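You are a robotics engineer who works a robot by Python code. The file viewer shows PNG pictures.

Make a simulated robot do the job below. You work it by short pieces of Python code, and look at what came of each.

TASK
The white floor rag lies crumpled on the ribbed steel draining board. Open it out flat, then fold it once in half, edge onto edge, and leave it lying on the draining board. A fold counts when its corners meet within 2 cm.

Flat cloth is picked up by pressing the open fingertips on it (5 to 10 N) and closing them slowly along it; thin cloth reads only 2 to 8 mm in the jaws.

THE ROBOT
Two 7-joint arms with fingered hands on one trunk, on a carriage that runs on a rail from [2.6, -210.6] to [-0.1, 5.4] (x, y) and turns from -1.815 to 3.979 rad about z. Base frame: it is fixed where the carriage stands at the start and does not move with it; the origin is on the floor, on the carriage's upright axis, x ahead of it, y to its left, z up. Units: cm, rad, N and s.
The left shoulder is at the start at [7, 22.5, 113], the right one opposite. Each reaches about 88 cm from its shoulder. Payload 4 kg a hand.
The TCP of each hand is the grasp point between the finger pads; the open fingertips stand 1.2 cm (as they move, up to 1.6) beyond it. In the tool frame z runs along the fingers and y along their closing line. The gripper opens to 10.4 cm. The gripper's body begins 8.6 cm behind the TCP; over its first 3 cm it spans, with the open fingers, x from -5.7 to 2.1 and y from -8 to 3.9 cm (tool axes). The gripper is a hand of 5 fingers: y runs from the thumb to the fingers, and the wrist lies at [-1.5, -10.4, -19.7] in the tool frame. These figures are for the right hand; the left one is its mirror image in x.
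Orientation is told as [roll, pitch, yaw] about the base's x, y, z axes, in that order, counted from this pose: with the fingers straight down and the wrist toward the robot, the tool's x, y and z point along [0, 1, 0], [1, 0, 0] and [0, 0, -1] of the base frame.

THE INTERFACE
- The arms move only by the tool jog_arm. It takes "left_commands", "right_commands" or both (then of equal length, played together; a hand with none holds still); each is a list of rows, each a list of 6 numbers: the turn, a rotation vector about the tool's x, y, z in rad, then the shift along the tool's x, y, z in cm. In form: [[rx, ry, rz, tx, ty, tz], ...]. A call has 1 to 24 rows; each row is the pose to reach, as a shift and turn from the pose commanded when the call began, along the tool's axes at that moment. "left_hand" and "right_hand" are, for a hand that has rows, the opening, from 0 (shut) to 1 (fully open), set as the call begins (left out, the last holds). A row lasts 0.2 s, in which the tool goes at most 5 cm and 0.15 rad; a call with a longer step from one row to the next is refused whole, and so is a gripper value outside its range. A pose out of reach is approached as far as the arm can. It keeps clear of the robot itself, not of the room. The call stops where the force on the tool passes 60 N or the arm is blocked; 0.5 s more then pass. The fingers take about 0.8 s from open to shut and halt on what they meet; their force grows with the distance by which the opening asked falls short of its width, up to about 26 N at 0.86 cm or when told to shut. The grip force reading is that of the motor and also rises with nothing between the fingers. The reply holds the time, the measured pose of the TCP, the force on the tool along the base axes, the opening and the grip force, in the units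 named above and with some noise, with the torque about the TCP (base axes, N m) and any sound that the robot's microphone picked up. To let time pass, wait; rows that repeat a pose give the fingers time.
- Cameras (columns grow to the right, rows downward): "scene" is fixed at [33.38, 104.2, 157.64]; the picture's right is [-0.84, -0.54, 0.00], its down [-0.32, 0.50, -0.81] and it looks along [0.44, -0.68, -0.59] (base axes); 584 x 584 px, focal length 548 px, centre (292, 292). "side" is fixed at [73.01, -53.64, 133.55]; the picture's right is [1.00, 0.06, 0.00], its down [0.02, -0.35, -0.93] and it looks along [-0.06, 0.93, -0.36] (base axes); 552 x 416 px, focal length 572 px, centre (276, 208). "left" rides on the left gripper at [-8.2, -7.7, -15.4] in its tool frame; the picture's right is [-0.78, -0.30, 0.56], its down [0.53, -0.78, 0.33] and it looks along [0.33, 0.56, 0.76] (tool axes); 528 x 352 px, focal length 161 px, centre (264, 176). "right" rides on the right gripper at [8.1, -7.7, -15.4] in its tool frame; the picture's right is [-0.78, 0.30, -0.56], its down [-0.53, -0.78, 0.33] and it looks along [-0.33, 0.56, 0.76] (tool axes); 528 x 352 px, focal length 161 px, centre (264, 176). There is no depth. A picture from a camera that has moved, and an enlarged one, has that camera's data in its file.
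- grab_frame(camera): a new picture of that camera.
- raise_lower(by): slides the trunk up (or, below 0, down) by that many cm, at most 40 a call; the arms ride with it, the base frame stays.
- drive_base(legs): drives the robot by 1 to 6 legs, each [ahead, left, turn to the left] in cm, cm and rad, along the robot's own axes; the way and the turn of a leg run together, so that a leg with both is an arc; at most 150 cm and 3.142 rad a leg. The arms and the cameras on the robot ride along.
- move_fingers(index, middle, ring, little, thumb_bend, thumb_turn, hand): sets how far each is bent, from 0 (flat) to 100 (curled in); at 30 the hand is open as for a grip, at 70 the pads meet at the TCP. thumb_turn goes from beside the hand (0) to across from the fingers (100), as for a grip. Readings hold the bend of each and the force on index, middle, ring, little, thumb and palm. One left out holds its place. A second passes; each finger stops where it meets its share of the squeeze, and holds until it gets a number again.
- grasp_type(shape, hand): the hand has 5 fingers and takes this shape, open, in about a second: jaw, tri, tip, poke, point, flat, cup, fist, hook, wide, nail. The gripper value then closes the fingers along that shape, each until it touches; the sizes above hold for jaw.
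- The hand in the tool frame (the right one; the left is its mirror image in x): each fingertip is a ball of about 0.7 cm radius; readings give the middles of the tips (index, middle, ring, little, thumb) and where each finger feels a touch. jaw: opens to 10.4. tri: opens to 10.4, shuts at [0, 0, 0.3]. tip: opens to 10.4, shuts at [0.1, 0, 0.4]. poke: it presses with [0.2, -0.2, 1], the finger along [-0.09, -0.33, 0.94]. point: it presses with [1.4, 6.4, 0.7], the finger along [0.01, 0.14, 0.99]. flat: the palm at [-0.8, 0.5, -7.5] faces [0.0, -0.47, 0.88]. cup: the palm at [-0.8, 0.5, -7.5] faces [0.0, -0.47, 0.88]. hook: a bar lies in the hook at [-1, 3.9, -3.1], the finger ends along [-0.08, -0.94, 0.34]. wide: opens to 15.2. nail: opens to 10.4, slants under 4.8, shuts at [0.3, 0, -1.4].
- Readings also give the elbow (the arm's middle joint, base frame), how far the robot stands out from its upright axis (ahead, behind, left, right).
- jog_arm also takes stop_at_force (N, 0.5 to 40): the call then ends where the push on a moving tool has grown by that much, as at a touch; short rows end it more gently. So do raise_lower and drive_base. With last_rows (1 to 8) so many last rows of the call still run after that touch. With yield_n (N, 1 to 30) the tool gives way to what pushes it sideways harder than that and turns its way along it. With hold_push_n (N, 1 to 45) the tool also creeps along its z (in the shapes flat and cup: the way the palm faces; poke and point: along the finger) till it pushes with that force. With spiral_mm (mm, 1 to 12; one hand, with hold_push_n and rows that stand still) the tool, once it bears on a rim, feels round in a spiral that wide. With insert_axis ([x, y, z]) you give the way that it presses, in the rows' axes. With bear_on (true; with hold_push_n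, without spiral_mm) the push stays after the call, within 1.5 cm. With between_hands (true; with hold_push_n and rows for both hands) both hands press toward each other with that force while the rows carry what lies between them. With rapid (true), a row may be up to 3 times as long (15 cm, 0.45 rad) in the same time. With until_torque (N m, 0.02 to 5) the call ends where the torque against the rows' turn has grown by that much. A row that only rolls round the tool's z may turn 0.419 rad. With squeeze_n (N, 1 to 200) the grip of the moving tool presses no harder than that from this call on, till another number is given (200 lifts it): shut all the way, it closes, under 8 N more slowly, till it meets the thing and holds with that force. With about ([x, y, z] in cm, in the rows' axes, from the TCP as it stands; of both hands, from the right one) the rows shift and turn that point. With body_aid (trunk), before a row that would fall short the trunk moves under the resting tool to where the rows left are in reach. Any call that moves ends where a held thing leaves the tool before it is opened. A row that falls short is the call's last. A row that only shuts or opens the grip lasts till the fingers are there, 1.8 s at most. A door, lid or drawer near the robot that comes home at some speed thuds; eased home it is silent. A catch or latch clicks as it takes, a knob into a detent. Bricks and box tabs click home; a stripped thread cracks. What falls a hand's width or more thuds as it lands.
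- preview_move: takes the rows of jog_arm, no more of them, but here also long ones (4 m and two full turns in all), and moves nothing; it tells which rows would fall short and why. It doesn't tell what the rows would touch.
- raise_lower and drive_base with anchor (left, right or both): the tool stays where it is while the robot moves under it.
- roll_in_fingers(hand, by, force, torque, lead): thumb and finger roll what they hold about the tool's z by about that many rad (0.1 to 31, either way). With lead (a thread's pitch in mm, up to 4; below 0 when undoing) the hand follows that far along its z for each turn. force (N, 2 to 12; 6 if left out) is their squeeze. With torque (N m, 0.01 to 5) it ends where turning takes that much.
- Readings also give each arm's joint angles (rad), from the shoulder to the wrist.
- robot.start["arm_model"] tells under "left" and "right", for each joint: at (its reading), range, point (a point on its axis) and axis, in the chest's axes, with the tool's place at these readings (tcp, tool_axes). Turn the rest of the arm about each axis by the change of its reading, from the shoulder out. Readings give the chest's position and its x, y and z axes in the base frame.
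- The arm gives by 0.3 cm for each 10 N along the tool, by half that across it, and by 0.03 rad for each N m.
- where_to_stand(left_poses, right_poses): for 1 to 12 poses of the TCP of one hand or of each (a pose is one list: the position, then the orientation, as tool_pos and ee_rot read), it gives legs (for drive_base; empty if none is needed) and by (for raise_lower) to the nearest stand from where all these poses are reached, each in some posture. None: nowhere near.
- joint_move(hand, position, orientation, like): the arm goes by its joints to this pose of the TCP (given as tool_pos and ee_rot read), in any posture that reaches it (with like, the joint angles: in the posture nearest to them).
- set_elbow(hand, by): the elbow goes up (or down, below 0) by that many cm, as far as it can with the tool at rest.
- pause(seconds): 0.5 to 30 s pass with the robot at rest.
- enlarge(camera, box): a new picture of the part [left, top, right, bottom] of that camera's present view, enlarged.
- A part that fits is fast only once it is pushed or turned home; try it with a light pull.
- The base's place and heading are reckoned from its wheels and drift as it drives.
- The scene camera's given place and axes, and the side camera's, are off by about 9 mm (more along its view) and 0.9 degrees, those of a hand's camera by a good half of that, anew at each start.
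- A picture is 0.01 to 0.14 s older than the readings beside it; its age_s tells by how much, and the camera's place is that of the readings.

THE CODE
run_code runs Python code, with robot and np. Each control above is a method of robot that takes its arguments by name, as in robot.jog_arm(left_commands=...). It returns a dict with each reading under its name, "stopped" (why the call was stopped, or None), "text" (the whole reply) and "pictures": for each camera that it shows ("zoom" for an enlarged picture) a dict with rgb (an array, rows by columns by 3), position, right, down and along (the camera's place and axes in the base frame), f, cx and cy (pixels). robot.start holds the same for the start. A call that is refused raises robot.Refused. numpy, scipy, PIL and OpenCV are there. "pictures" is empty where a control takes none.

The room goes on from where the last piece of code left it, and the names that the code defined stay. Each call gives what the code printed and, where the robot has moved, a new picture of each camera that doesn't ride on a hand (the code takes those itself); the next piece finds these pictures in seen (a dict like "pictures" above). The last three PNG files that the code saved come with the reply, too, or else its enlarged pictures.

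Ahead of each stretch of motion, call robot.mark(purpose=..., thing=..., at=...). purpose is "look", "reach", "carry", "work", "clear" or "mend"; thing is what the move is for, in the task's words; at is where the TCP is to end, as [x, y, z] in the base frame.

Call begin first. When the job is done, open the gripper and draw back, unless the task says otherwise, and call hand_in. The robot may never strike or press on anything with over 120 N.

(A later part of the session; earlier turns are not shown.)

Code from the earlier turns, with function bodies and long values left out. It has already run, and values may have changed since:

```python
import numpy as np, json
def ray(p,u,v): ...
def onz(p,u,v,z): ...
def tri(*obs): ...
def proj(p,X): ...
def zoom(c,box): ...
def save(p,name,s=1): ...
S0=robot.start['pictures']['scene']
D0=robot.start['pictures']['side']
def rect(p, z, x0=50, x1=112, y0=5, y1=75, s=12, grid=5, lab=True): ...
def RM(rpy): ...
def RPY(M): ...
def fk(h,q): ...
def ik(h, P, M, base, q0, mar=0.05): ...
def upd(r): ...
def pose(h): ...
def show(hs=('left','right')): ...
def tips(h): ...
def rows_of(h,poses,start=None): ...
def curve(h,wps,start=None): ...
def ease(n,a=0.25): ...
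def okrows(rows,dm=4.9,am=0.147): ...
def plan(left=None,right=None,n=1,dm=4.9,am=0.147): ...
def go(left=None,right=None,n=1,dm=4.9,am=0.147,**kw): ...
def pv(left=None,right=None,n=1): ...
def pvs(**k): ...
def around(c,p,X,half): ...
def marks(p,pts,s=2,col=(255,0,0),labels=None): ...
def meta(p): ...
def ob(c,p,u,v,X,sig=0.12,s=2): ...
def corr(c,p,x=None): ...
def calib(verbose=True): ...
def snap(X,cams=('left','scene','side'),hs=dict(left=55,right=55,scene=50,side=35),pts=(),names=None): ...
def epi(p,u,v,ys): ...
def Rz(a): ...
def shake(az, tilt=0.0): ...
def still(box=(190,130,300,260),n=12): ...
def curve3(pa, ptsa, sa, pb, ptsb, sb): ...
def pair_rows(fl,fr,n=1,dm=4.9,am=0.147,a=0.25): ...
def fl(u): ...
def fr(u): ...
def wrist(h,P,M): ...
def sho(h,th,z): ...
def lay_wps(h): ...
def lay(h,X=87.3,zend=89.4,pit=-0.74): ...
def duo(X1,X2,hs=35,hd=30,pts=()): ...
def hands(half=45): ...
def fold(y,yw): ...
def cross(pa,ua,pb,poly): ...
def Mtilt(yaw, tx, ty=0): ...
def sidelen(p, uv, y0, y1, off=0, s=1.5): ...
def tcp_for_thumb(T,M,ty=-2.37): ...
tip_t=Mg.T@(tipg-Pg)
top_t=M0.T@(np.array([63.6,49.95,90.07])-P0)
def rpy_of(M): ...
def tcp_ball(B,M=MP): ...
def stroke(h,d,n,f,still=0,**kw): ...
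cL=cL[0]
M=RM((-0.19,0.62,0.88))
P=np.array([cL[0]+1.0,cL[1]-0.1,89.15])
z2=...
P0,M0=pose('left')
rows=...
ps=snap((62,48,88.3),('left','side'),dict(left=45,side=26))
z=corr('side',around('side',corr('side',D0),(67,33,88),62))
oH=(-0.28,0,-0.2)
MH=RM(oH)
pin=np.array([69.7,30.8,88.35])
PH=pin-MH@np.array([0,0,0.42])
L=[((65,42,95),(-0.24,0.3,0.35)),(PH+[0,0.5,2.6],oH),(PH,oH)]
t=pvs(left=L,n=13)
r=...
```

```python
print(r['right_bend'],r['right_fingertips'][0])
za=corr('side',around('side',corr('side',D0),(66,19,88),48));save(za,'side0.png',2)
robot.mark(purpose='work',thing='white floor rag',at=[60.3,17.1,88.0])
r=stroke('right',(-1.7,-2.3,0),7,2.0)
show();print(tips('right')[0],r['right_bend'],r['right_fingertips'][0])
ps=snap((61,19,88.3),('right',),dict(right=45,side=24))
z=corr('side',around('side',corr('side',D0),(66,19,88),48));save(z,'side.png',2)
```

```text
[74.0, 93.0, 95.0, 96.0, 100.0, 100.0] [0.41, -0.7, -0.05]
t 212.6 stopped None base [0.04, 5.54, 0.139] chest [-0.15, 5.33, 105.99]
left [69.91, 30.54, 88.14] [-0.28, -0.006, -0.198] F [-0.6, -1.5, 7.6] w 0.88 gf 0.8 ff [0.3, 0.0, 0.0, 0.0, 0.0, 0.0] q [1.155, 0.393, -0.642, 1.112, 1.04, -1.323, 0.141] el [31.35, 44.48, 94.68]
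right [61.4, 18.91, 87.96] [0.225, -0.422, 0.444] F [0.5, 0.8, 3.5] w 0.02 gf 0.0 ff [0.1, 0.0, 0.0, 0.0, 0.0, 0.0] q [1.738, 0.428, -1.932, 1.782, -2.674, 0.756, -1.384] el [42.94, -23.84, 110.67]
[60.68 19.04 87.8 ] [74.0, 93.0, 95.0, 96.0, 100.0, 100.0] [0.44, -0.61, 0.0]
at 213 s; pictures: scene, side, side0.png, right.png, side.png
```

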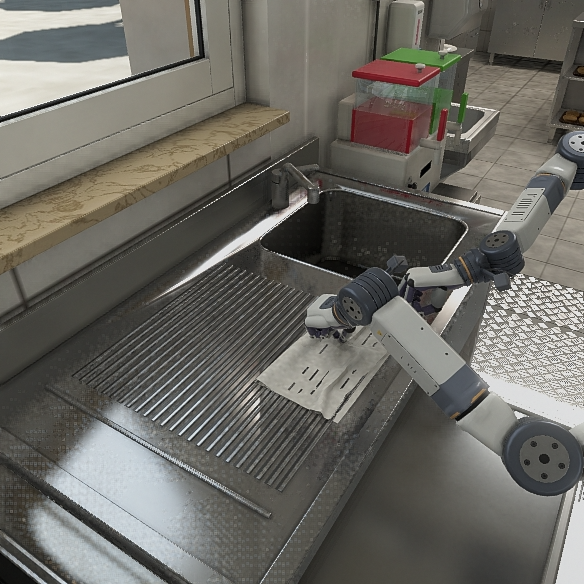

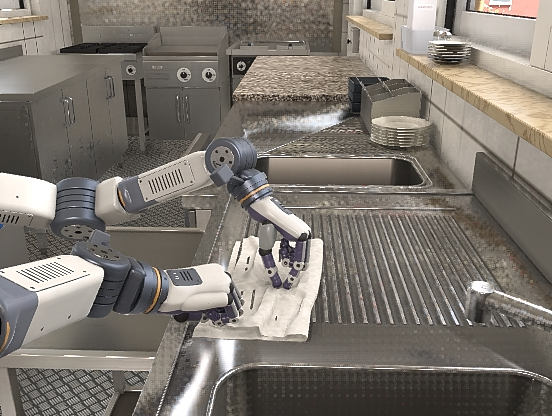

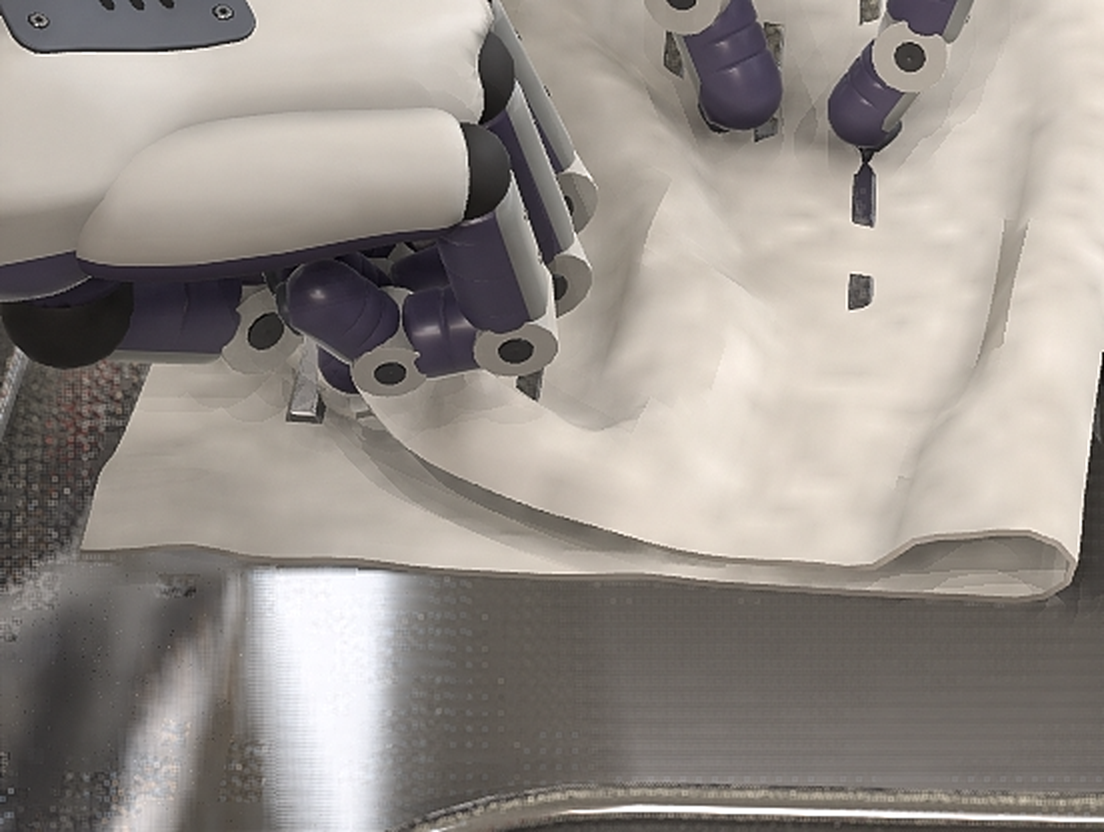

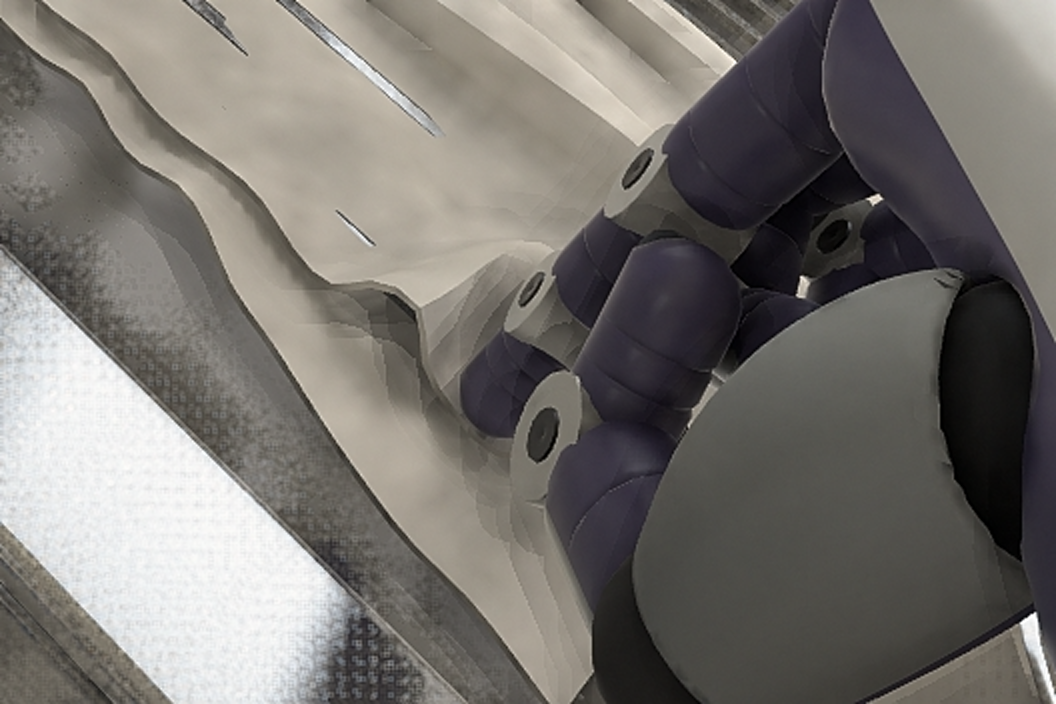

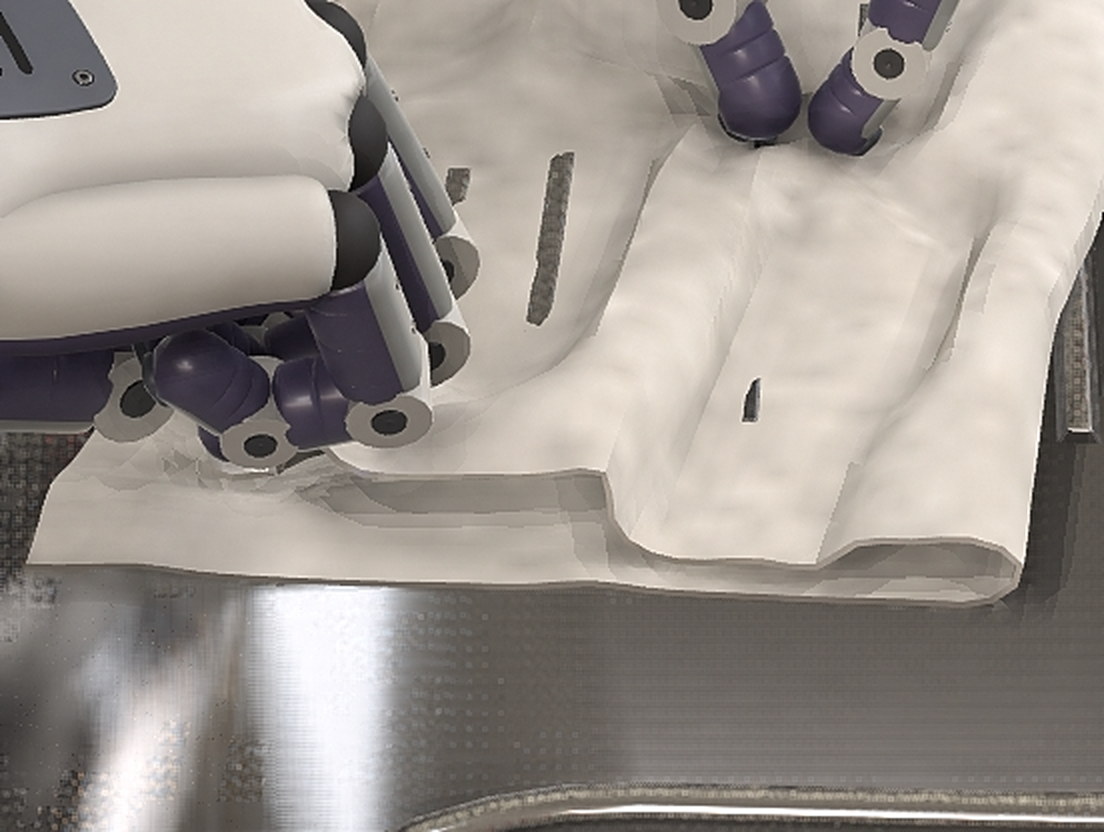

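```python
print('free R before',onz(za,81/2,549/2,87.3),'now',onz(z,27/2,564/2,87.3),'nose',onz(za,1078/2,565/2,87.8),onz(z,1022/2,570/2,87.8))
r=stroke('right',(-1.35,-1.55,0),6,2.0)
show();print(tips('right')[0],r['right_bend'],r['right_fingertips'][0])
ps=snap((60,18,88.3),('right',),dict(right=45,side=24))
z=corr('side',around('side',corr('side',D0),(65,19,88),48));save(z,'side.png',2)
z2=corr('scene',around('scene',corr('scene',S0),(62,18,88),30));save(z2,'scene.png',1.5)
```

```text
free R before [58.46 15.84 87.3 ] now [57.66 15.36 87.3 ] nose [74.73 15.51 87.8 ] [73.83 15.31 87.8 ]
t 214.9 stopped None base [0.04, 5.54, 0.139] chest [-0.14, 5.31, 105.99]
left [69.92, 30.52, 88.15] [-0.28, -0.006, -0.198] F [-1.1, -0.4, 8.0] w 0.92 gf 0.5 ff [0.4, 0.0, 0.0, 0.0, 0.1, 0.1] q [1.155, 0.393, -0.642, 1.112, 1.04, -1.323, 0.141] el [31.35, 44.48, 94.68]
right [60.2, 17.27, 87.98] [0.227, -0.422, 0.444] F [0.4, 1.5, 3.5] w 0.02 gf 0.0 ff [0.0, 0.0, 0.0, 0.0, 0.0, 0.1] q [1.74, 0.48, -1.932, 1.857, -2.697, 0.782, -1.374] el [42.52, -25.15, 110.44]
[59.27 17.26 87.85] [74.0, 93.0, 95.0, 96.0, 100.0, 100.0] [0.43, -0.82, -0.13]
at 215 s; pictures: scene, side, right.png, side.png, scene.png
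```

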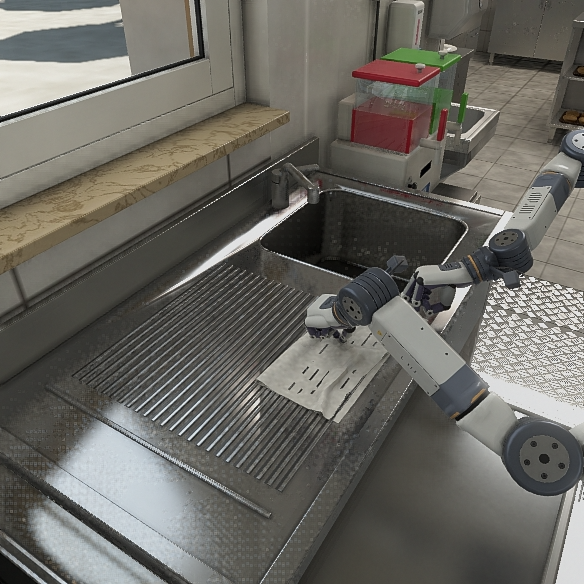

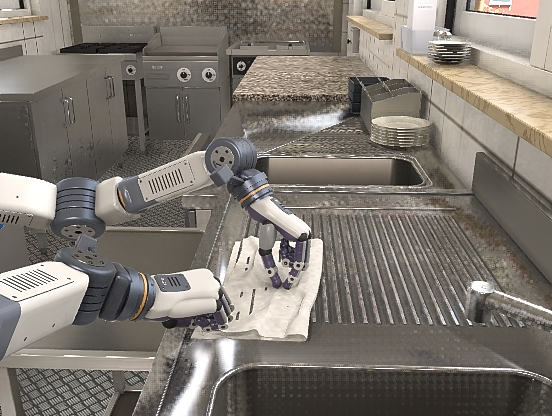

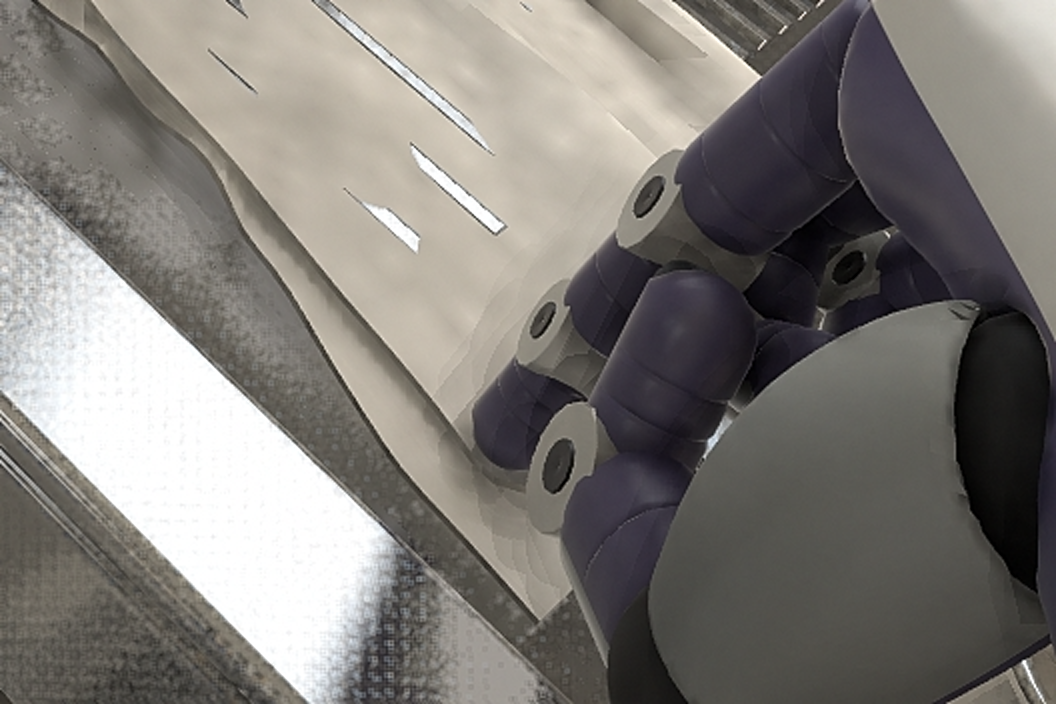

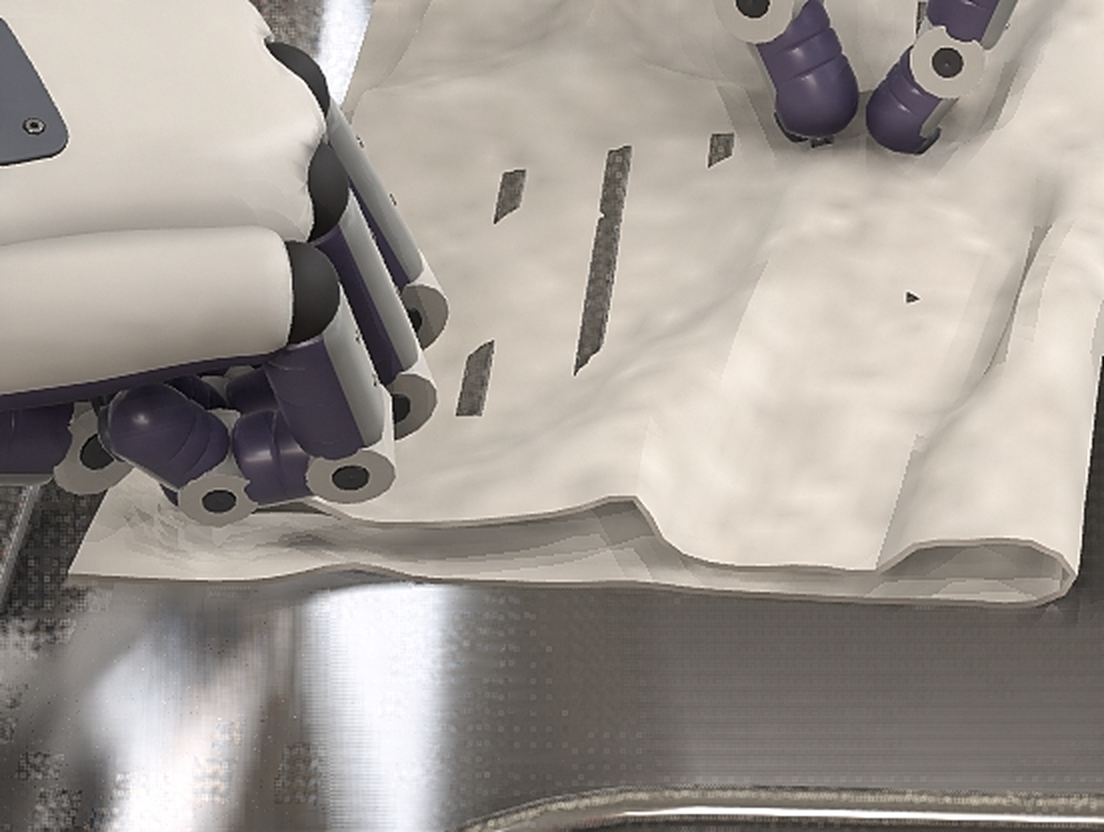

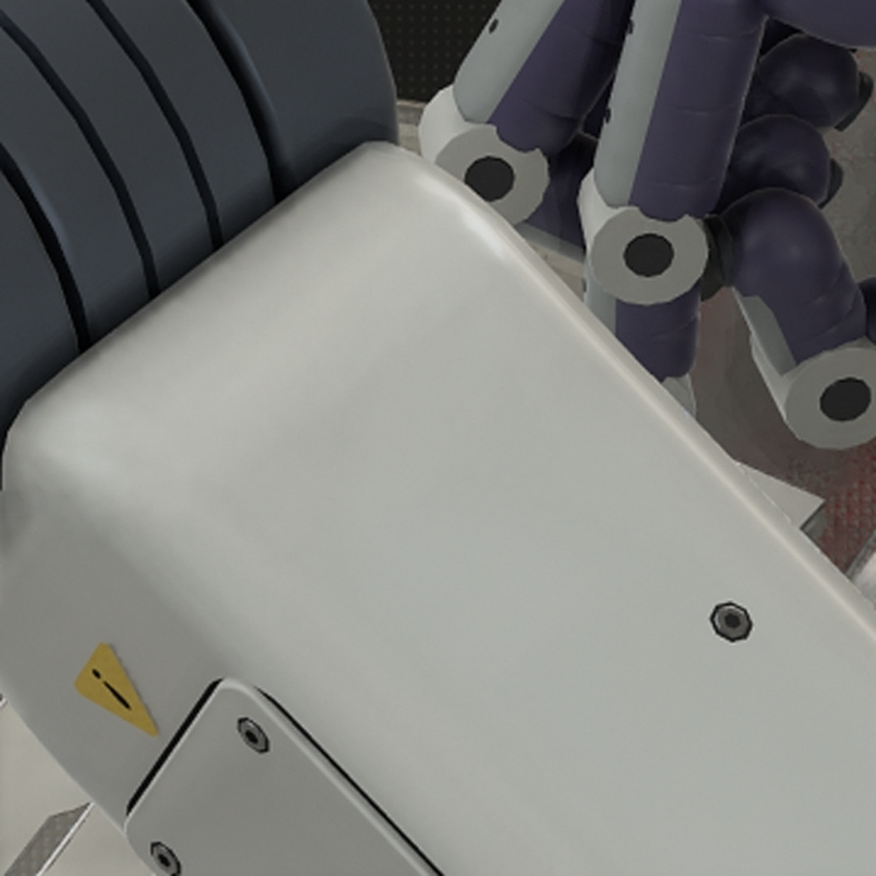

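```python
print('free R',onz(z,69/2,573/2,87.3),onz(ps['right'],540/2,622/2,87.3))
ps=snap((59.8,16.8,88),('right','side','left'),dict(right=20,side=15,left=30))
print(proj(robot.grab_frame(camera='left')['pictures']['left'],(59.8,16.8,88)))
```

```text
free R [57.52 15.12 87.3 ] [57.27 15.46 87.3 ]
[456.48 206.82]
at 215 s; pictures: right.png, side.png, left.png
```

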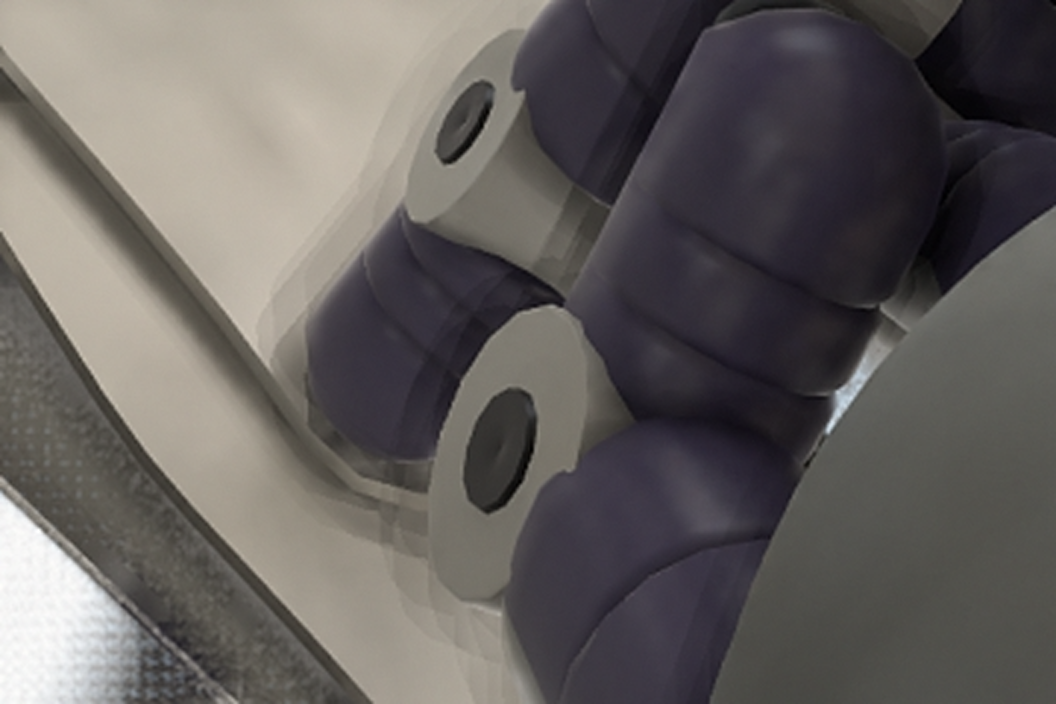

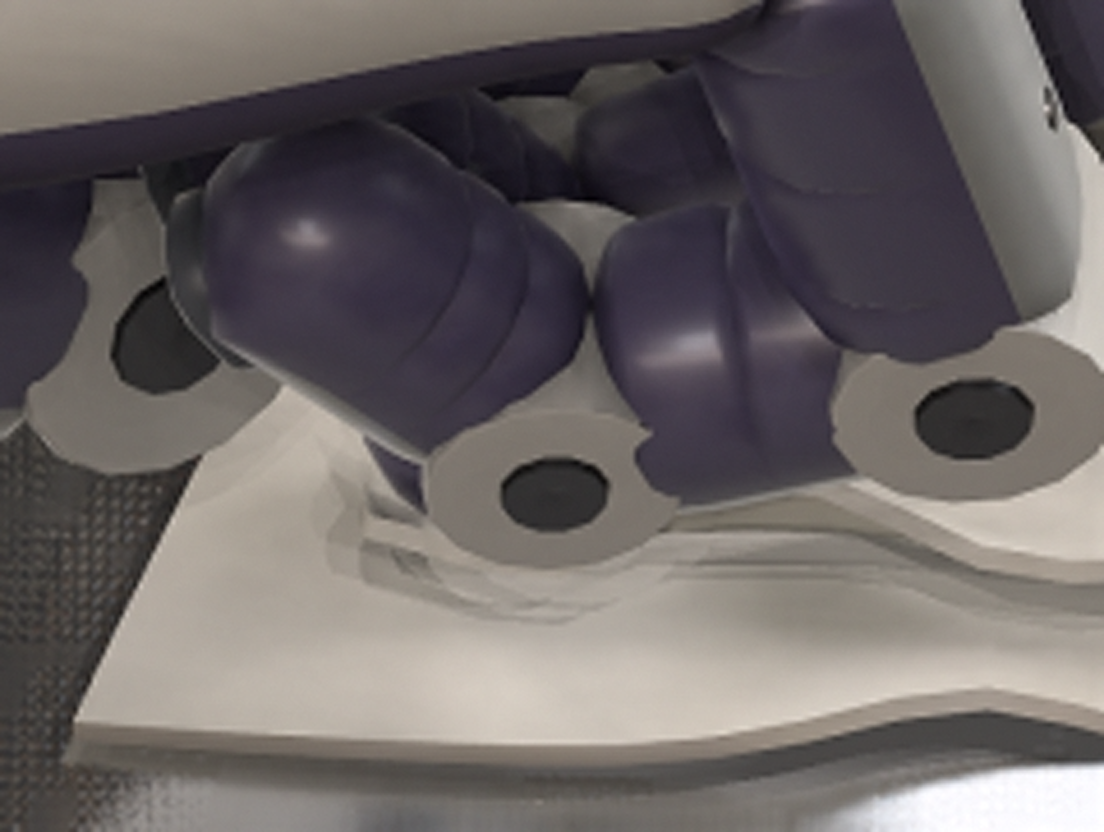

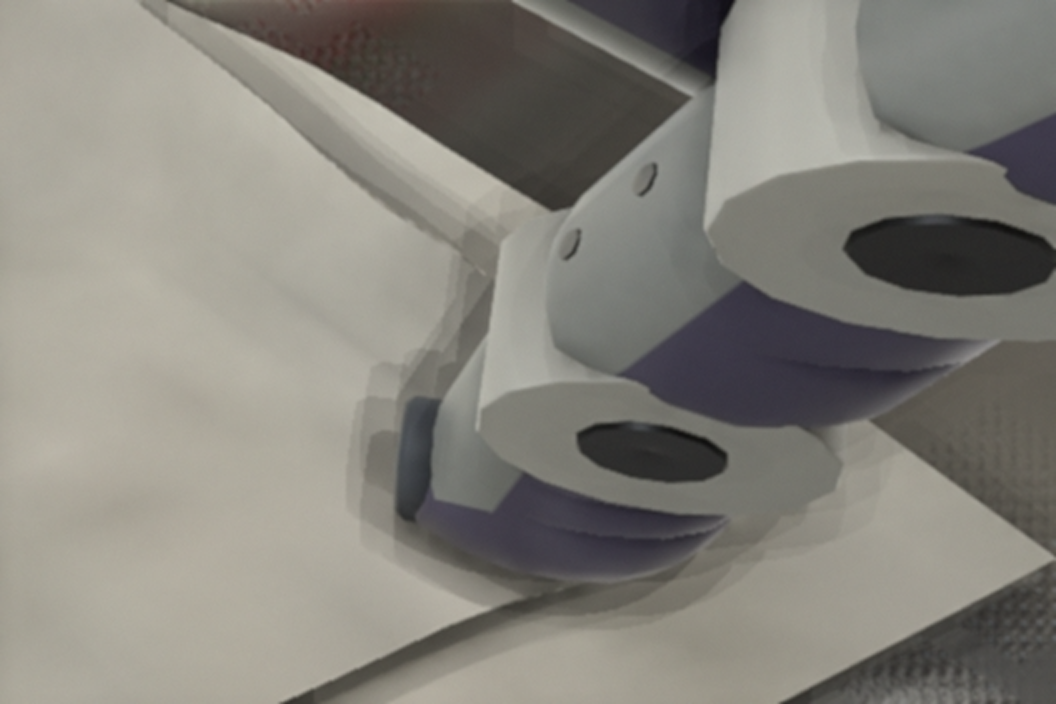

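```python
r=stroke('right',(-1.0,-0.6,0),4,2.0)
show(['right']);print(tips('right')[0])
ps0=snap((59.3,16.6,88),('left',),dict(right=20,side=15,left=36))
import shutil
save(ps0['left'],'before.png',1.5)
P0,M0=pose('right')
robot.mark(purpose='clear',thing='white floor rag',at=[float(v) for v in P0+[0.5,0,6]])
r=go(right=[(P0+[0,0,1.5],None),(P0+[0.5,0,6],None)],n=5)
show()
ps=snap((60,17.5,88),('right',),dict(right=45))
z=corr('side',around('side',corr('side',D0),(65,19,88),48));save(z,'side.png',2)
```

```text
t 216.2 stopped None base [0.04, 5.54, 0.139] chest [-0.16, 5.32, 105.99]
right [59.17, 16.81, 88.04] [0.225, -0.422, 0.444] F [0.5, 0.4, 3.5] w 0.02 gf 0.1 ff [0.1, 0.0, 0.1, 0.1, 0.0, 0.0] q [1.74, 0.503, -1.929, 1.902, -2.709, 0.806, -1.367] el [42.23, -26.36, 110.1]
[58.49 16.88 87.85]
t 218.4 stopped None base [0.04, 5.54, 0.139] chest [-0.13, 5.31, 105.99]
left [69.93, 30.51, 88.15] [-0.28, -0.006, -0.198] F [0.7, -0.2, 8.6] w 0.95 gf 0.2 ff [0.4, 0.1, 0.0, 0.0, 0.1, 0.0] q [1.157, 0.393, -0.642, 1.112, 1.04, -1.323, 0.141] el [31.35, 44.48, 94.68]
right [59.78, 16.67, 93.83] [0.225, -0.42, 0.444] F [-1.0, 0.7, -0.2] w 0.02 gf 0.0 ff [0.1, 0.1, 0.1, 0.0, 0.0, 0.1] q [1.871, 0.508, -1.908, 1.892, -2.513, 0.784, -1.464] el [41.38, -26.78, 114.35]
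at 218 s; pictures: scene, side, before.png, right.png, side.png
```

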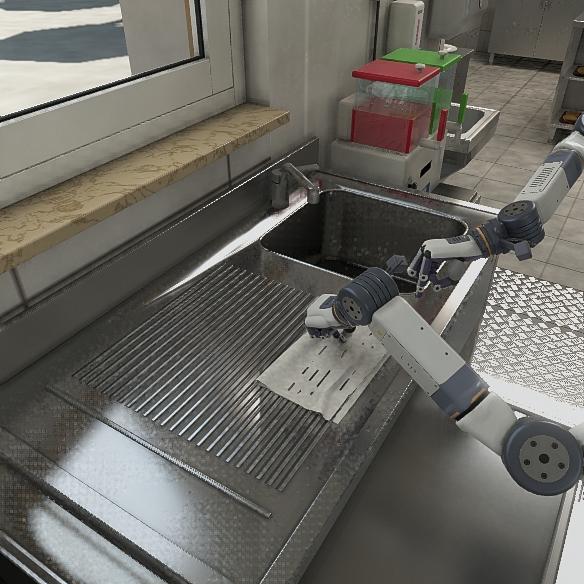

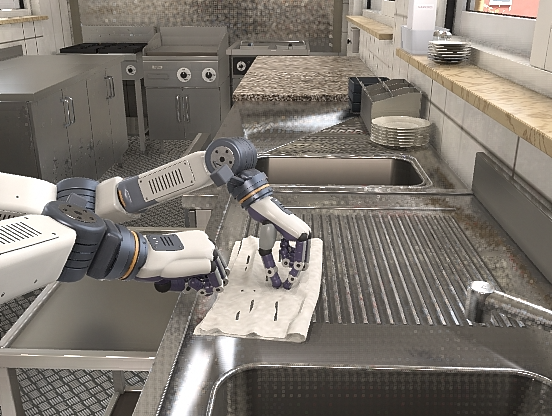

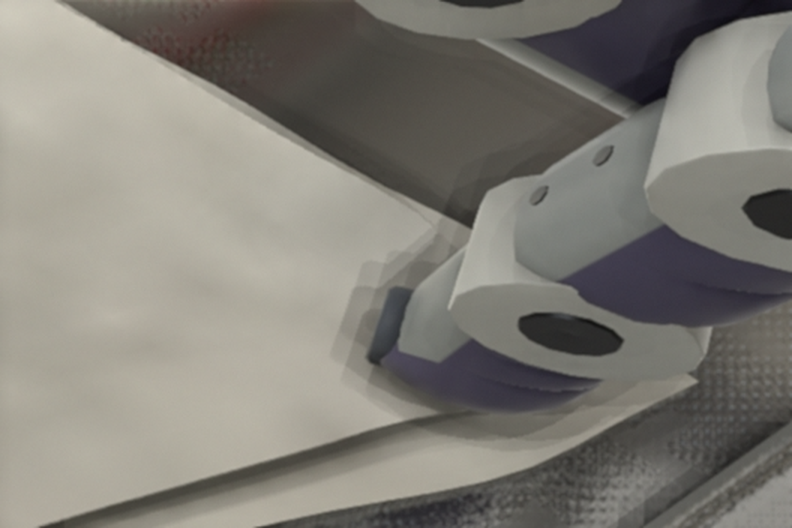

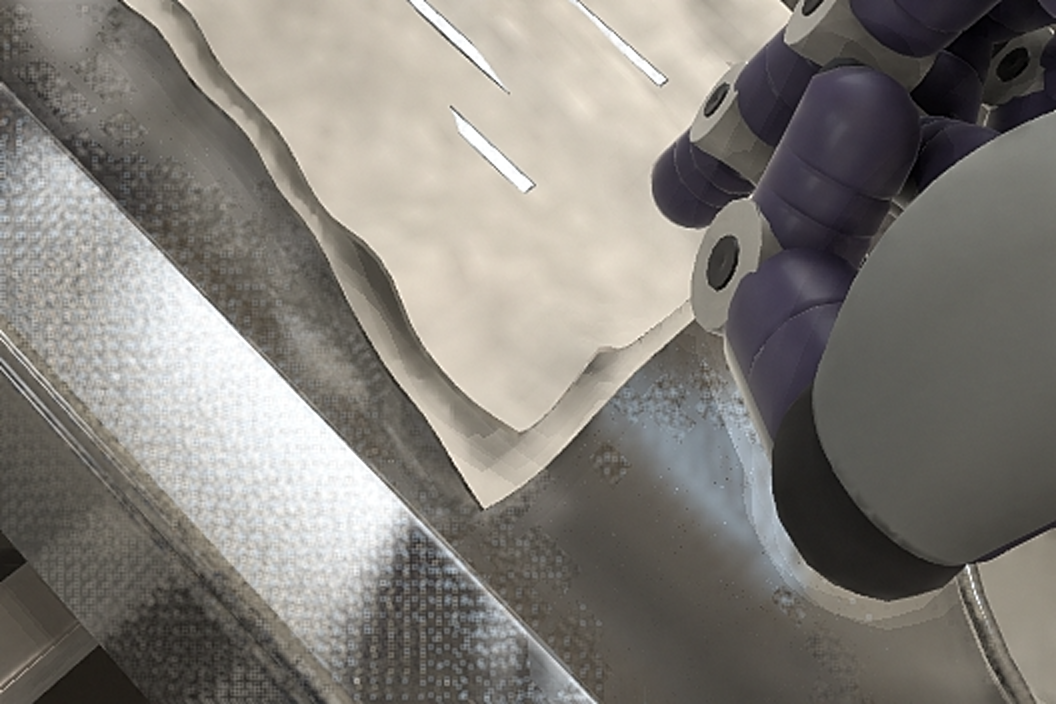

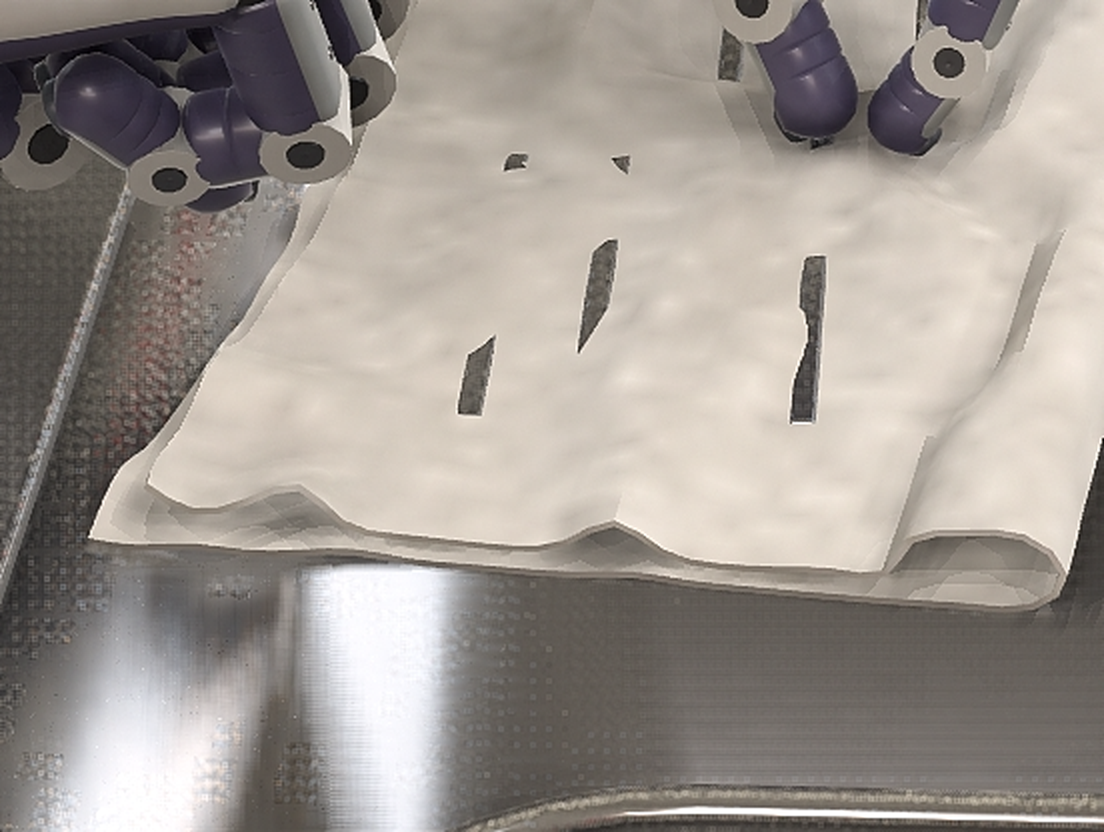

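```python
tR=tri((ps['right'],520/2,431/2),(z,148/2,484/2));bR=tri((ps['right'],484/2,509/2),(z,90/2,538/2));print(tR,bR,np.linalg.norm(tR[0]-bR[0]))
zs=corr('scene',around('scene',corr('scene',S0),(65,44,88),62));save(zs,'scene.png',2)
zd=corr('side',around('side',corr('side',D0),(65,33,88),62));save(zd,'side.png',2.4)
save(rect(zs,87.5,52,80,12,56,s=24),'rect.png')
```

```text
(array([58.6 , 16.67, 88.06]), [0.05, 0.05]) (array([57.68, 16.27, 87.25]), [0.04, 0.04]) 1.2948526115685994
at 218 s; pictures: scene.png, side.png, rect.png
```

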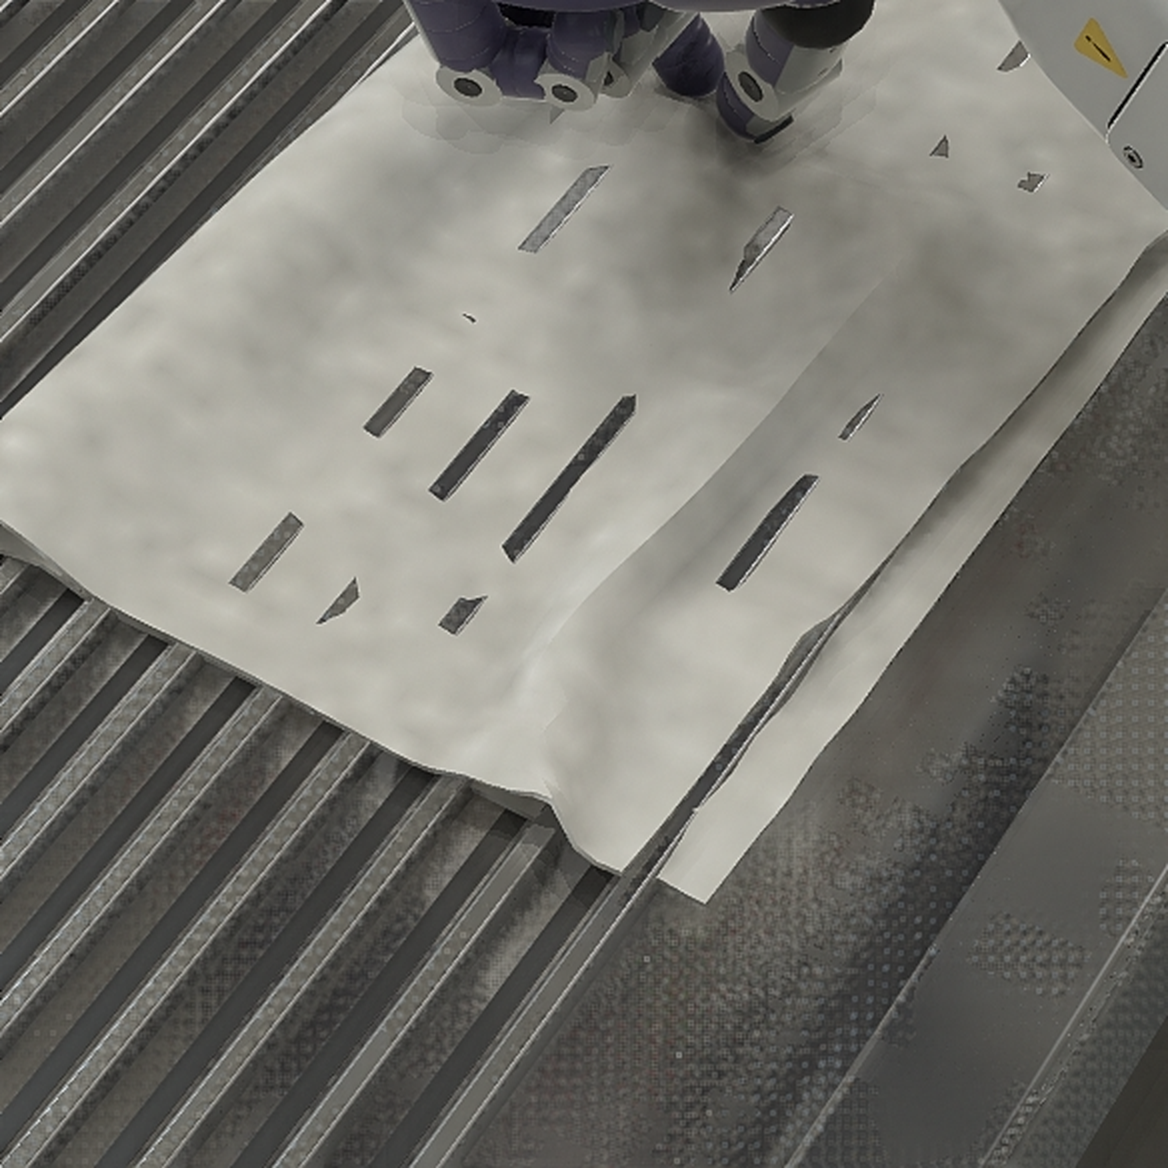

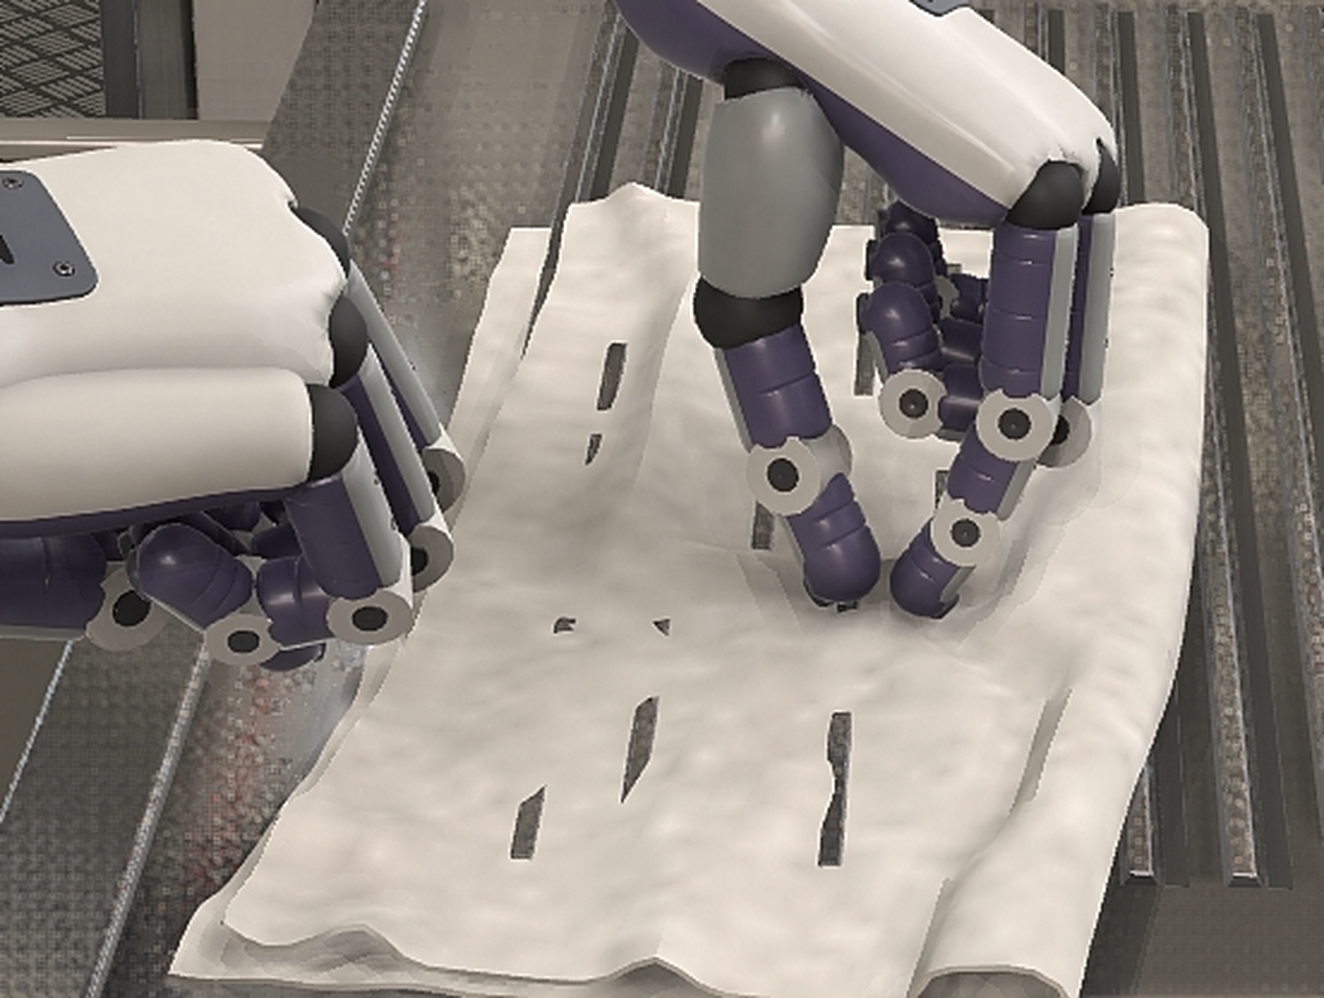

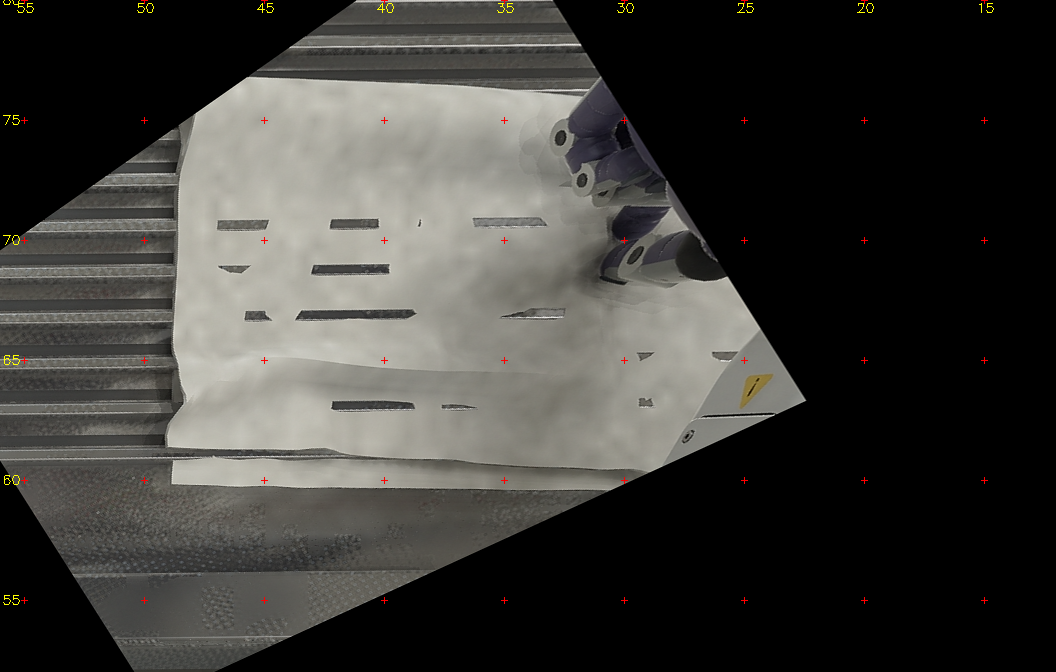

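```python
oS=(0,0.017,-0.05)
PL,ML=pose('left');PR,MR=pose('right')
L=[(PL+[0,0.3,2.0],None),((68,40,92),(-0.12,0.01,-0.12)),((66.4,47.5,90.4),oS)]
R=[(PR+[-1,-1,2],None),((53,9,101),(0.1,-0.35,0.3)),((47,2,106),(0,-0.25,0.15))]
t=pvs(left=L,right=R,n=11);print(t)
if 'every row' in t[1]:
    robot.mark(purpose='reach',thing='white floor rag',at=[66.4,47.5,88.2])
    # lift off first, the fingers open only once they are clear of the cloth
    r=go(left=[(PL+[0,0.3,1.6],None)],right=[(PR+[-0.8,-0.8,1.5],None)],n=2)
    r=go(left=L[1:],right=R[1:],n=10,left_hand=0.7)
    show();print(tips('left')[[0,4]],r['left_fingertips'])
    ps=snap((63,47,88),('left','scene','side'),dict(left=50,scene=30,side=30))
```

```text
(11, 'every row is in reach')
t 222.4 stopped None base [0.04, 5.54, 0.139] chest [0.05, 5.42, 106.13]
left [66.47, 47.42, 90.55] [-0.002, 0.017, -0.053] F [1.3, 0.5, -0.3] w 7.5 gf 0.1 ff [0.0, 0.0, 0.1, 0.0, 0.0, 0.0] q [1.183, 0.637, -0.646, 1.19, 0.93, -1.408, 0.059] el [27.3, 51.37, 96.68]
right [47.03, 1.9, 106.13] [0.002, -0.245, 0.153] F [0.3, 0.1, -0.4] w 0.02 gf 0.1 ff [0.1, 0.0, 0.0, 0.0, 0.0, 0.0] q [2.407, 0.705, -1.824, 2.281, -1.796, 1.37, -1.548] el [31.66, -33.67, 126.06]
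[[70.8  47.18 90.08]
 [61.98 47.65 90.35]] [[-0.01, 4.34, 0.4], [0.9, -0.39, -4.65], [2.41, -0.66, -5.42], [3.6, -0.79, -6.19], [-0.01, -4.49, 0.28]]
at 222 s; pictures: scene, side, left.png, scene.png, side.png
```

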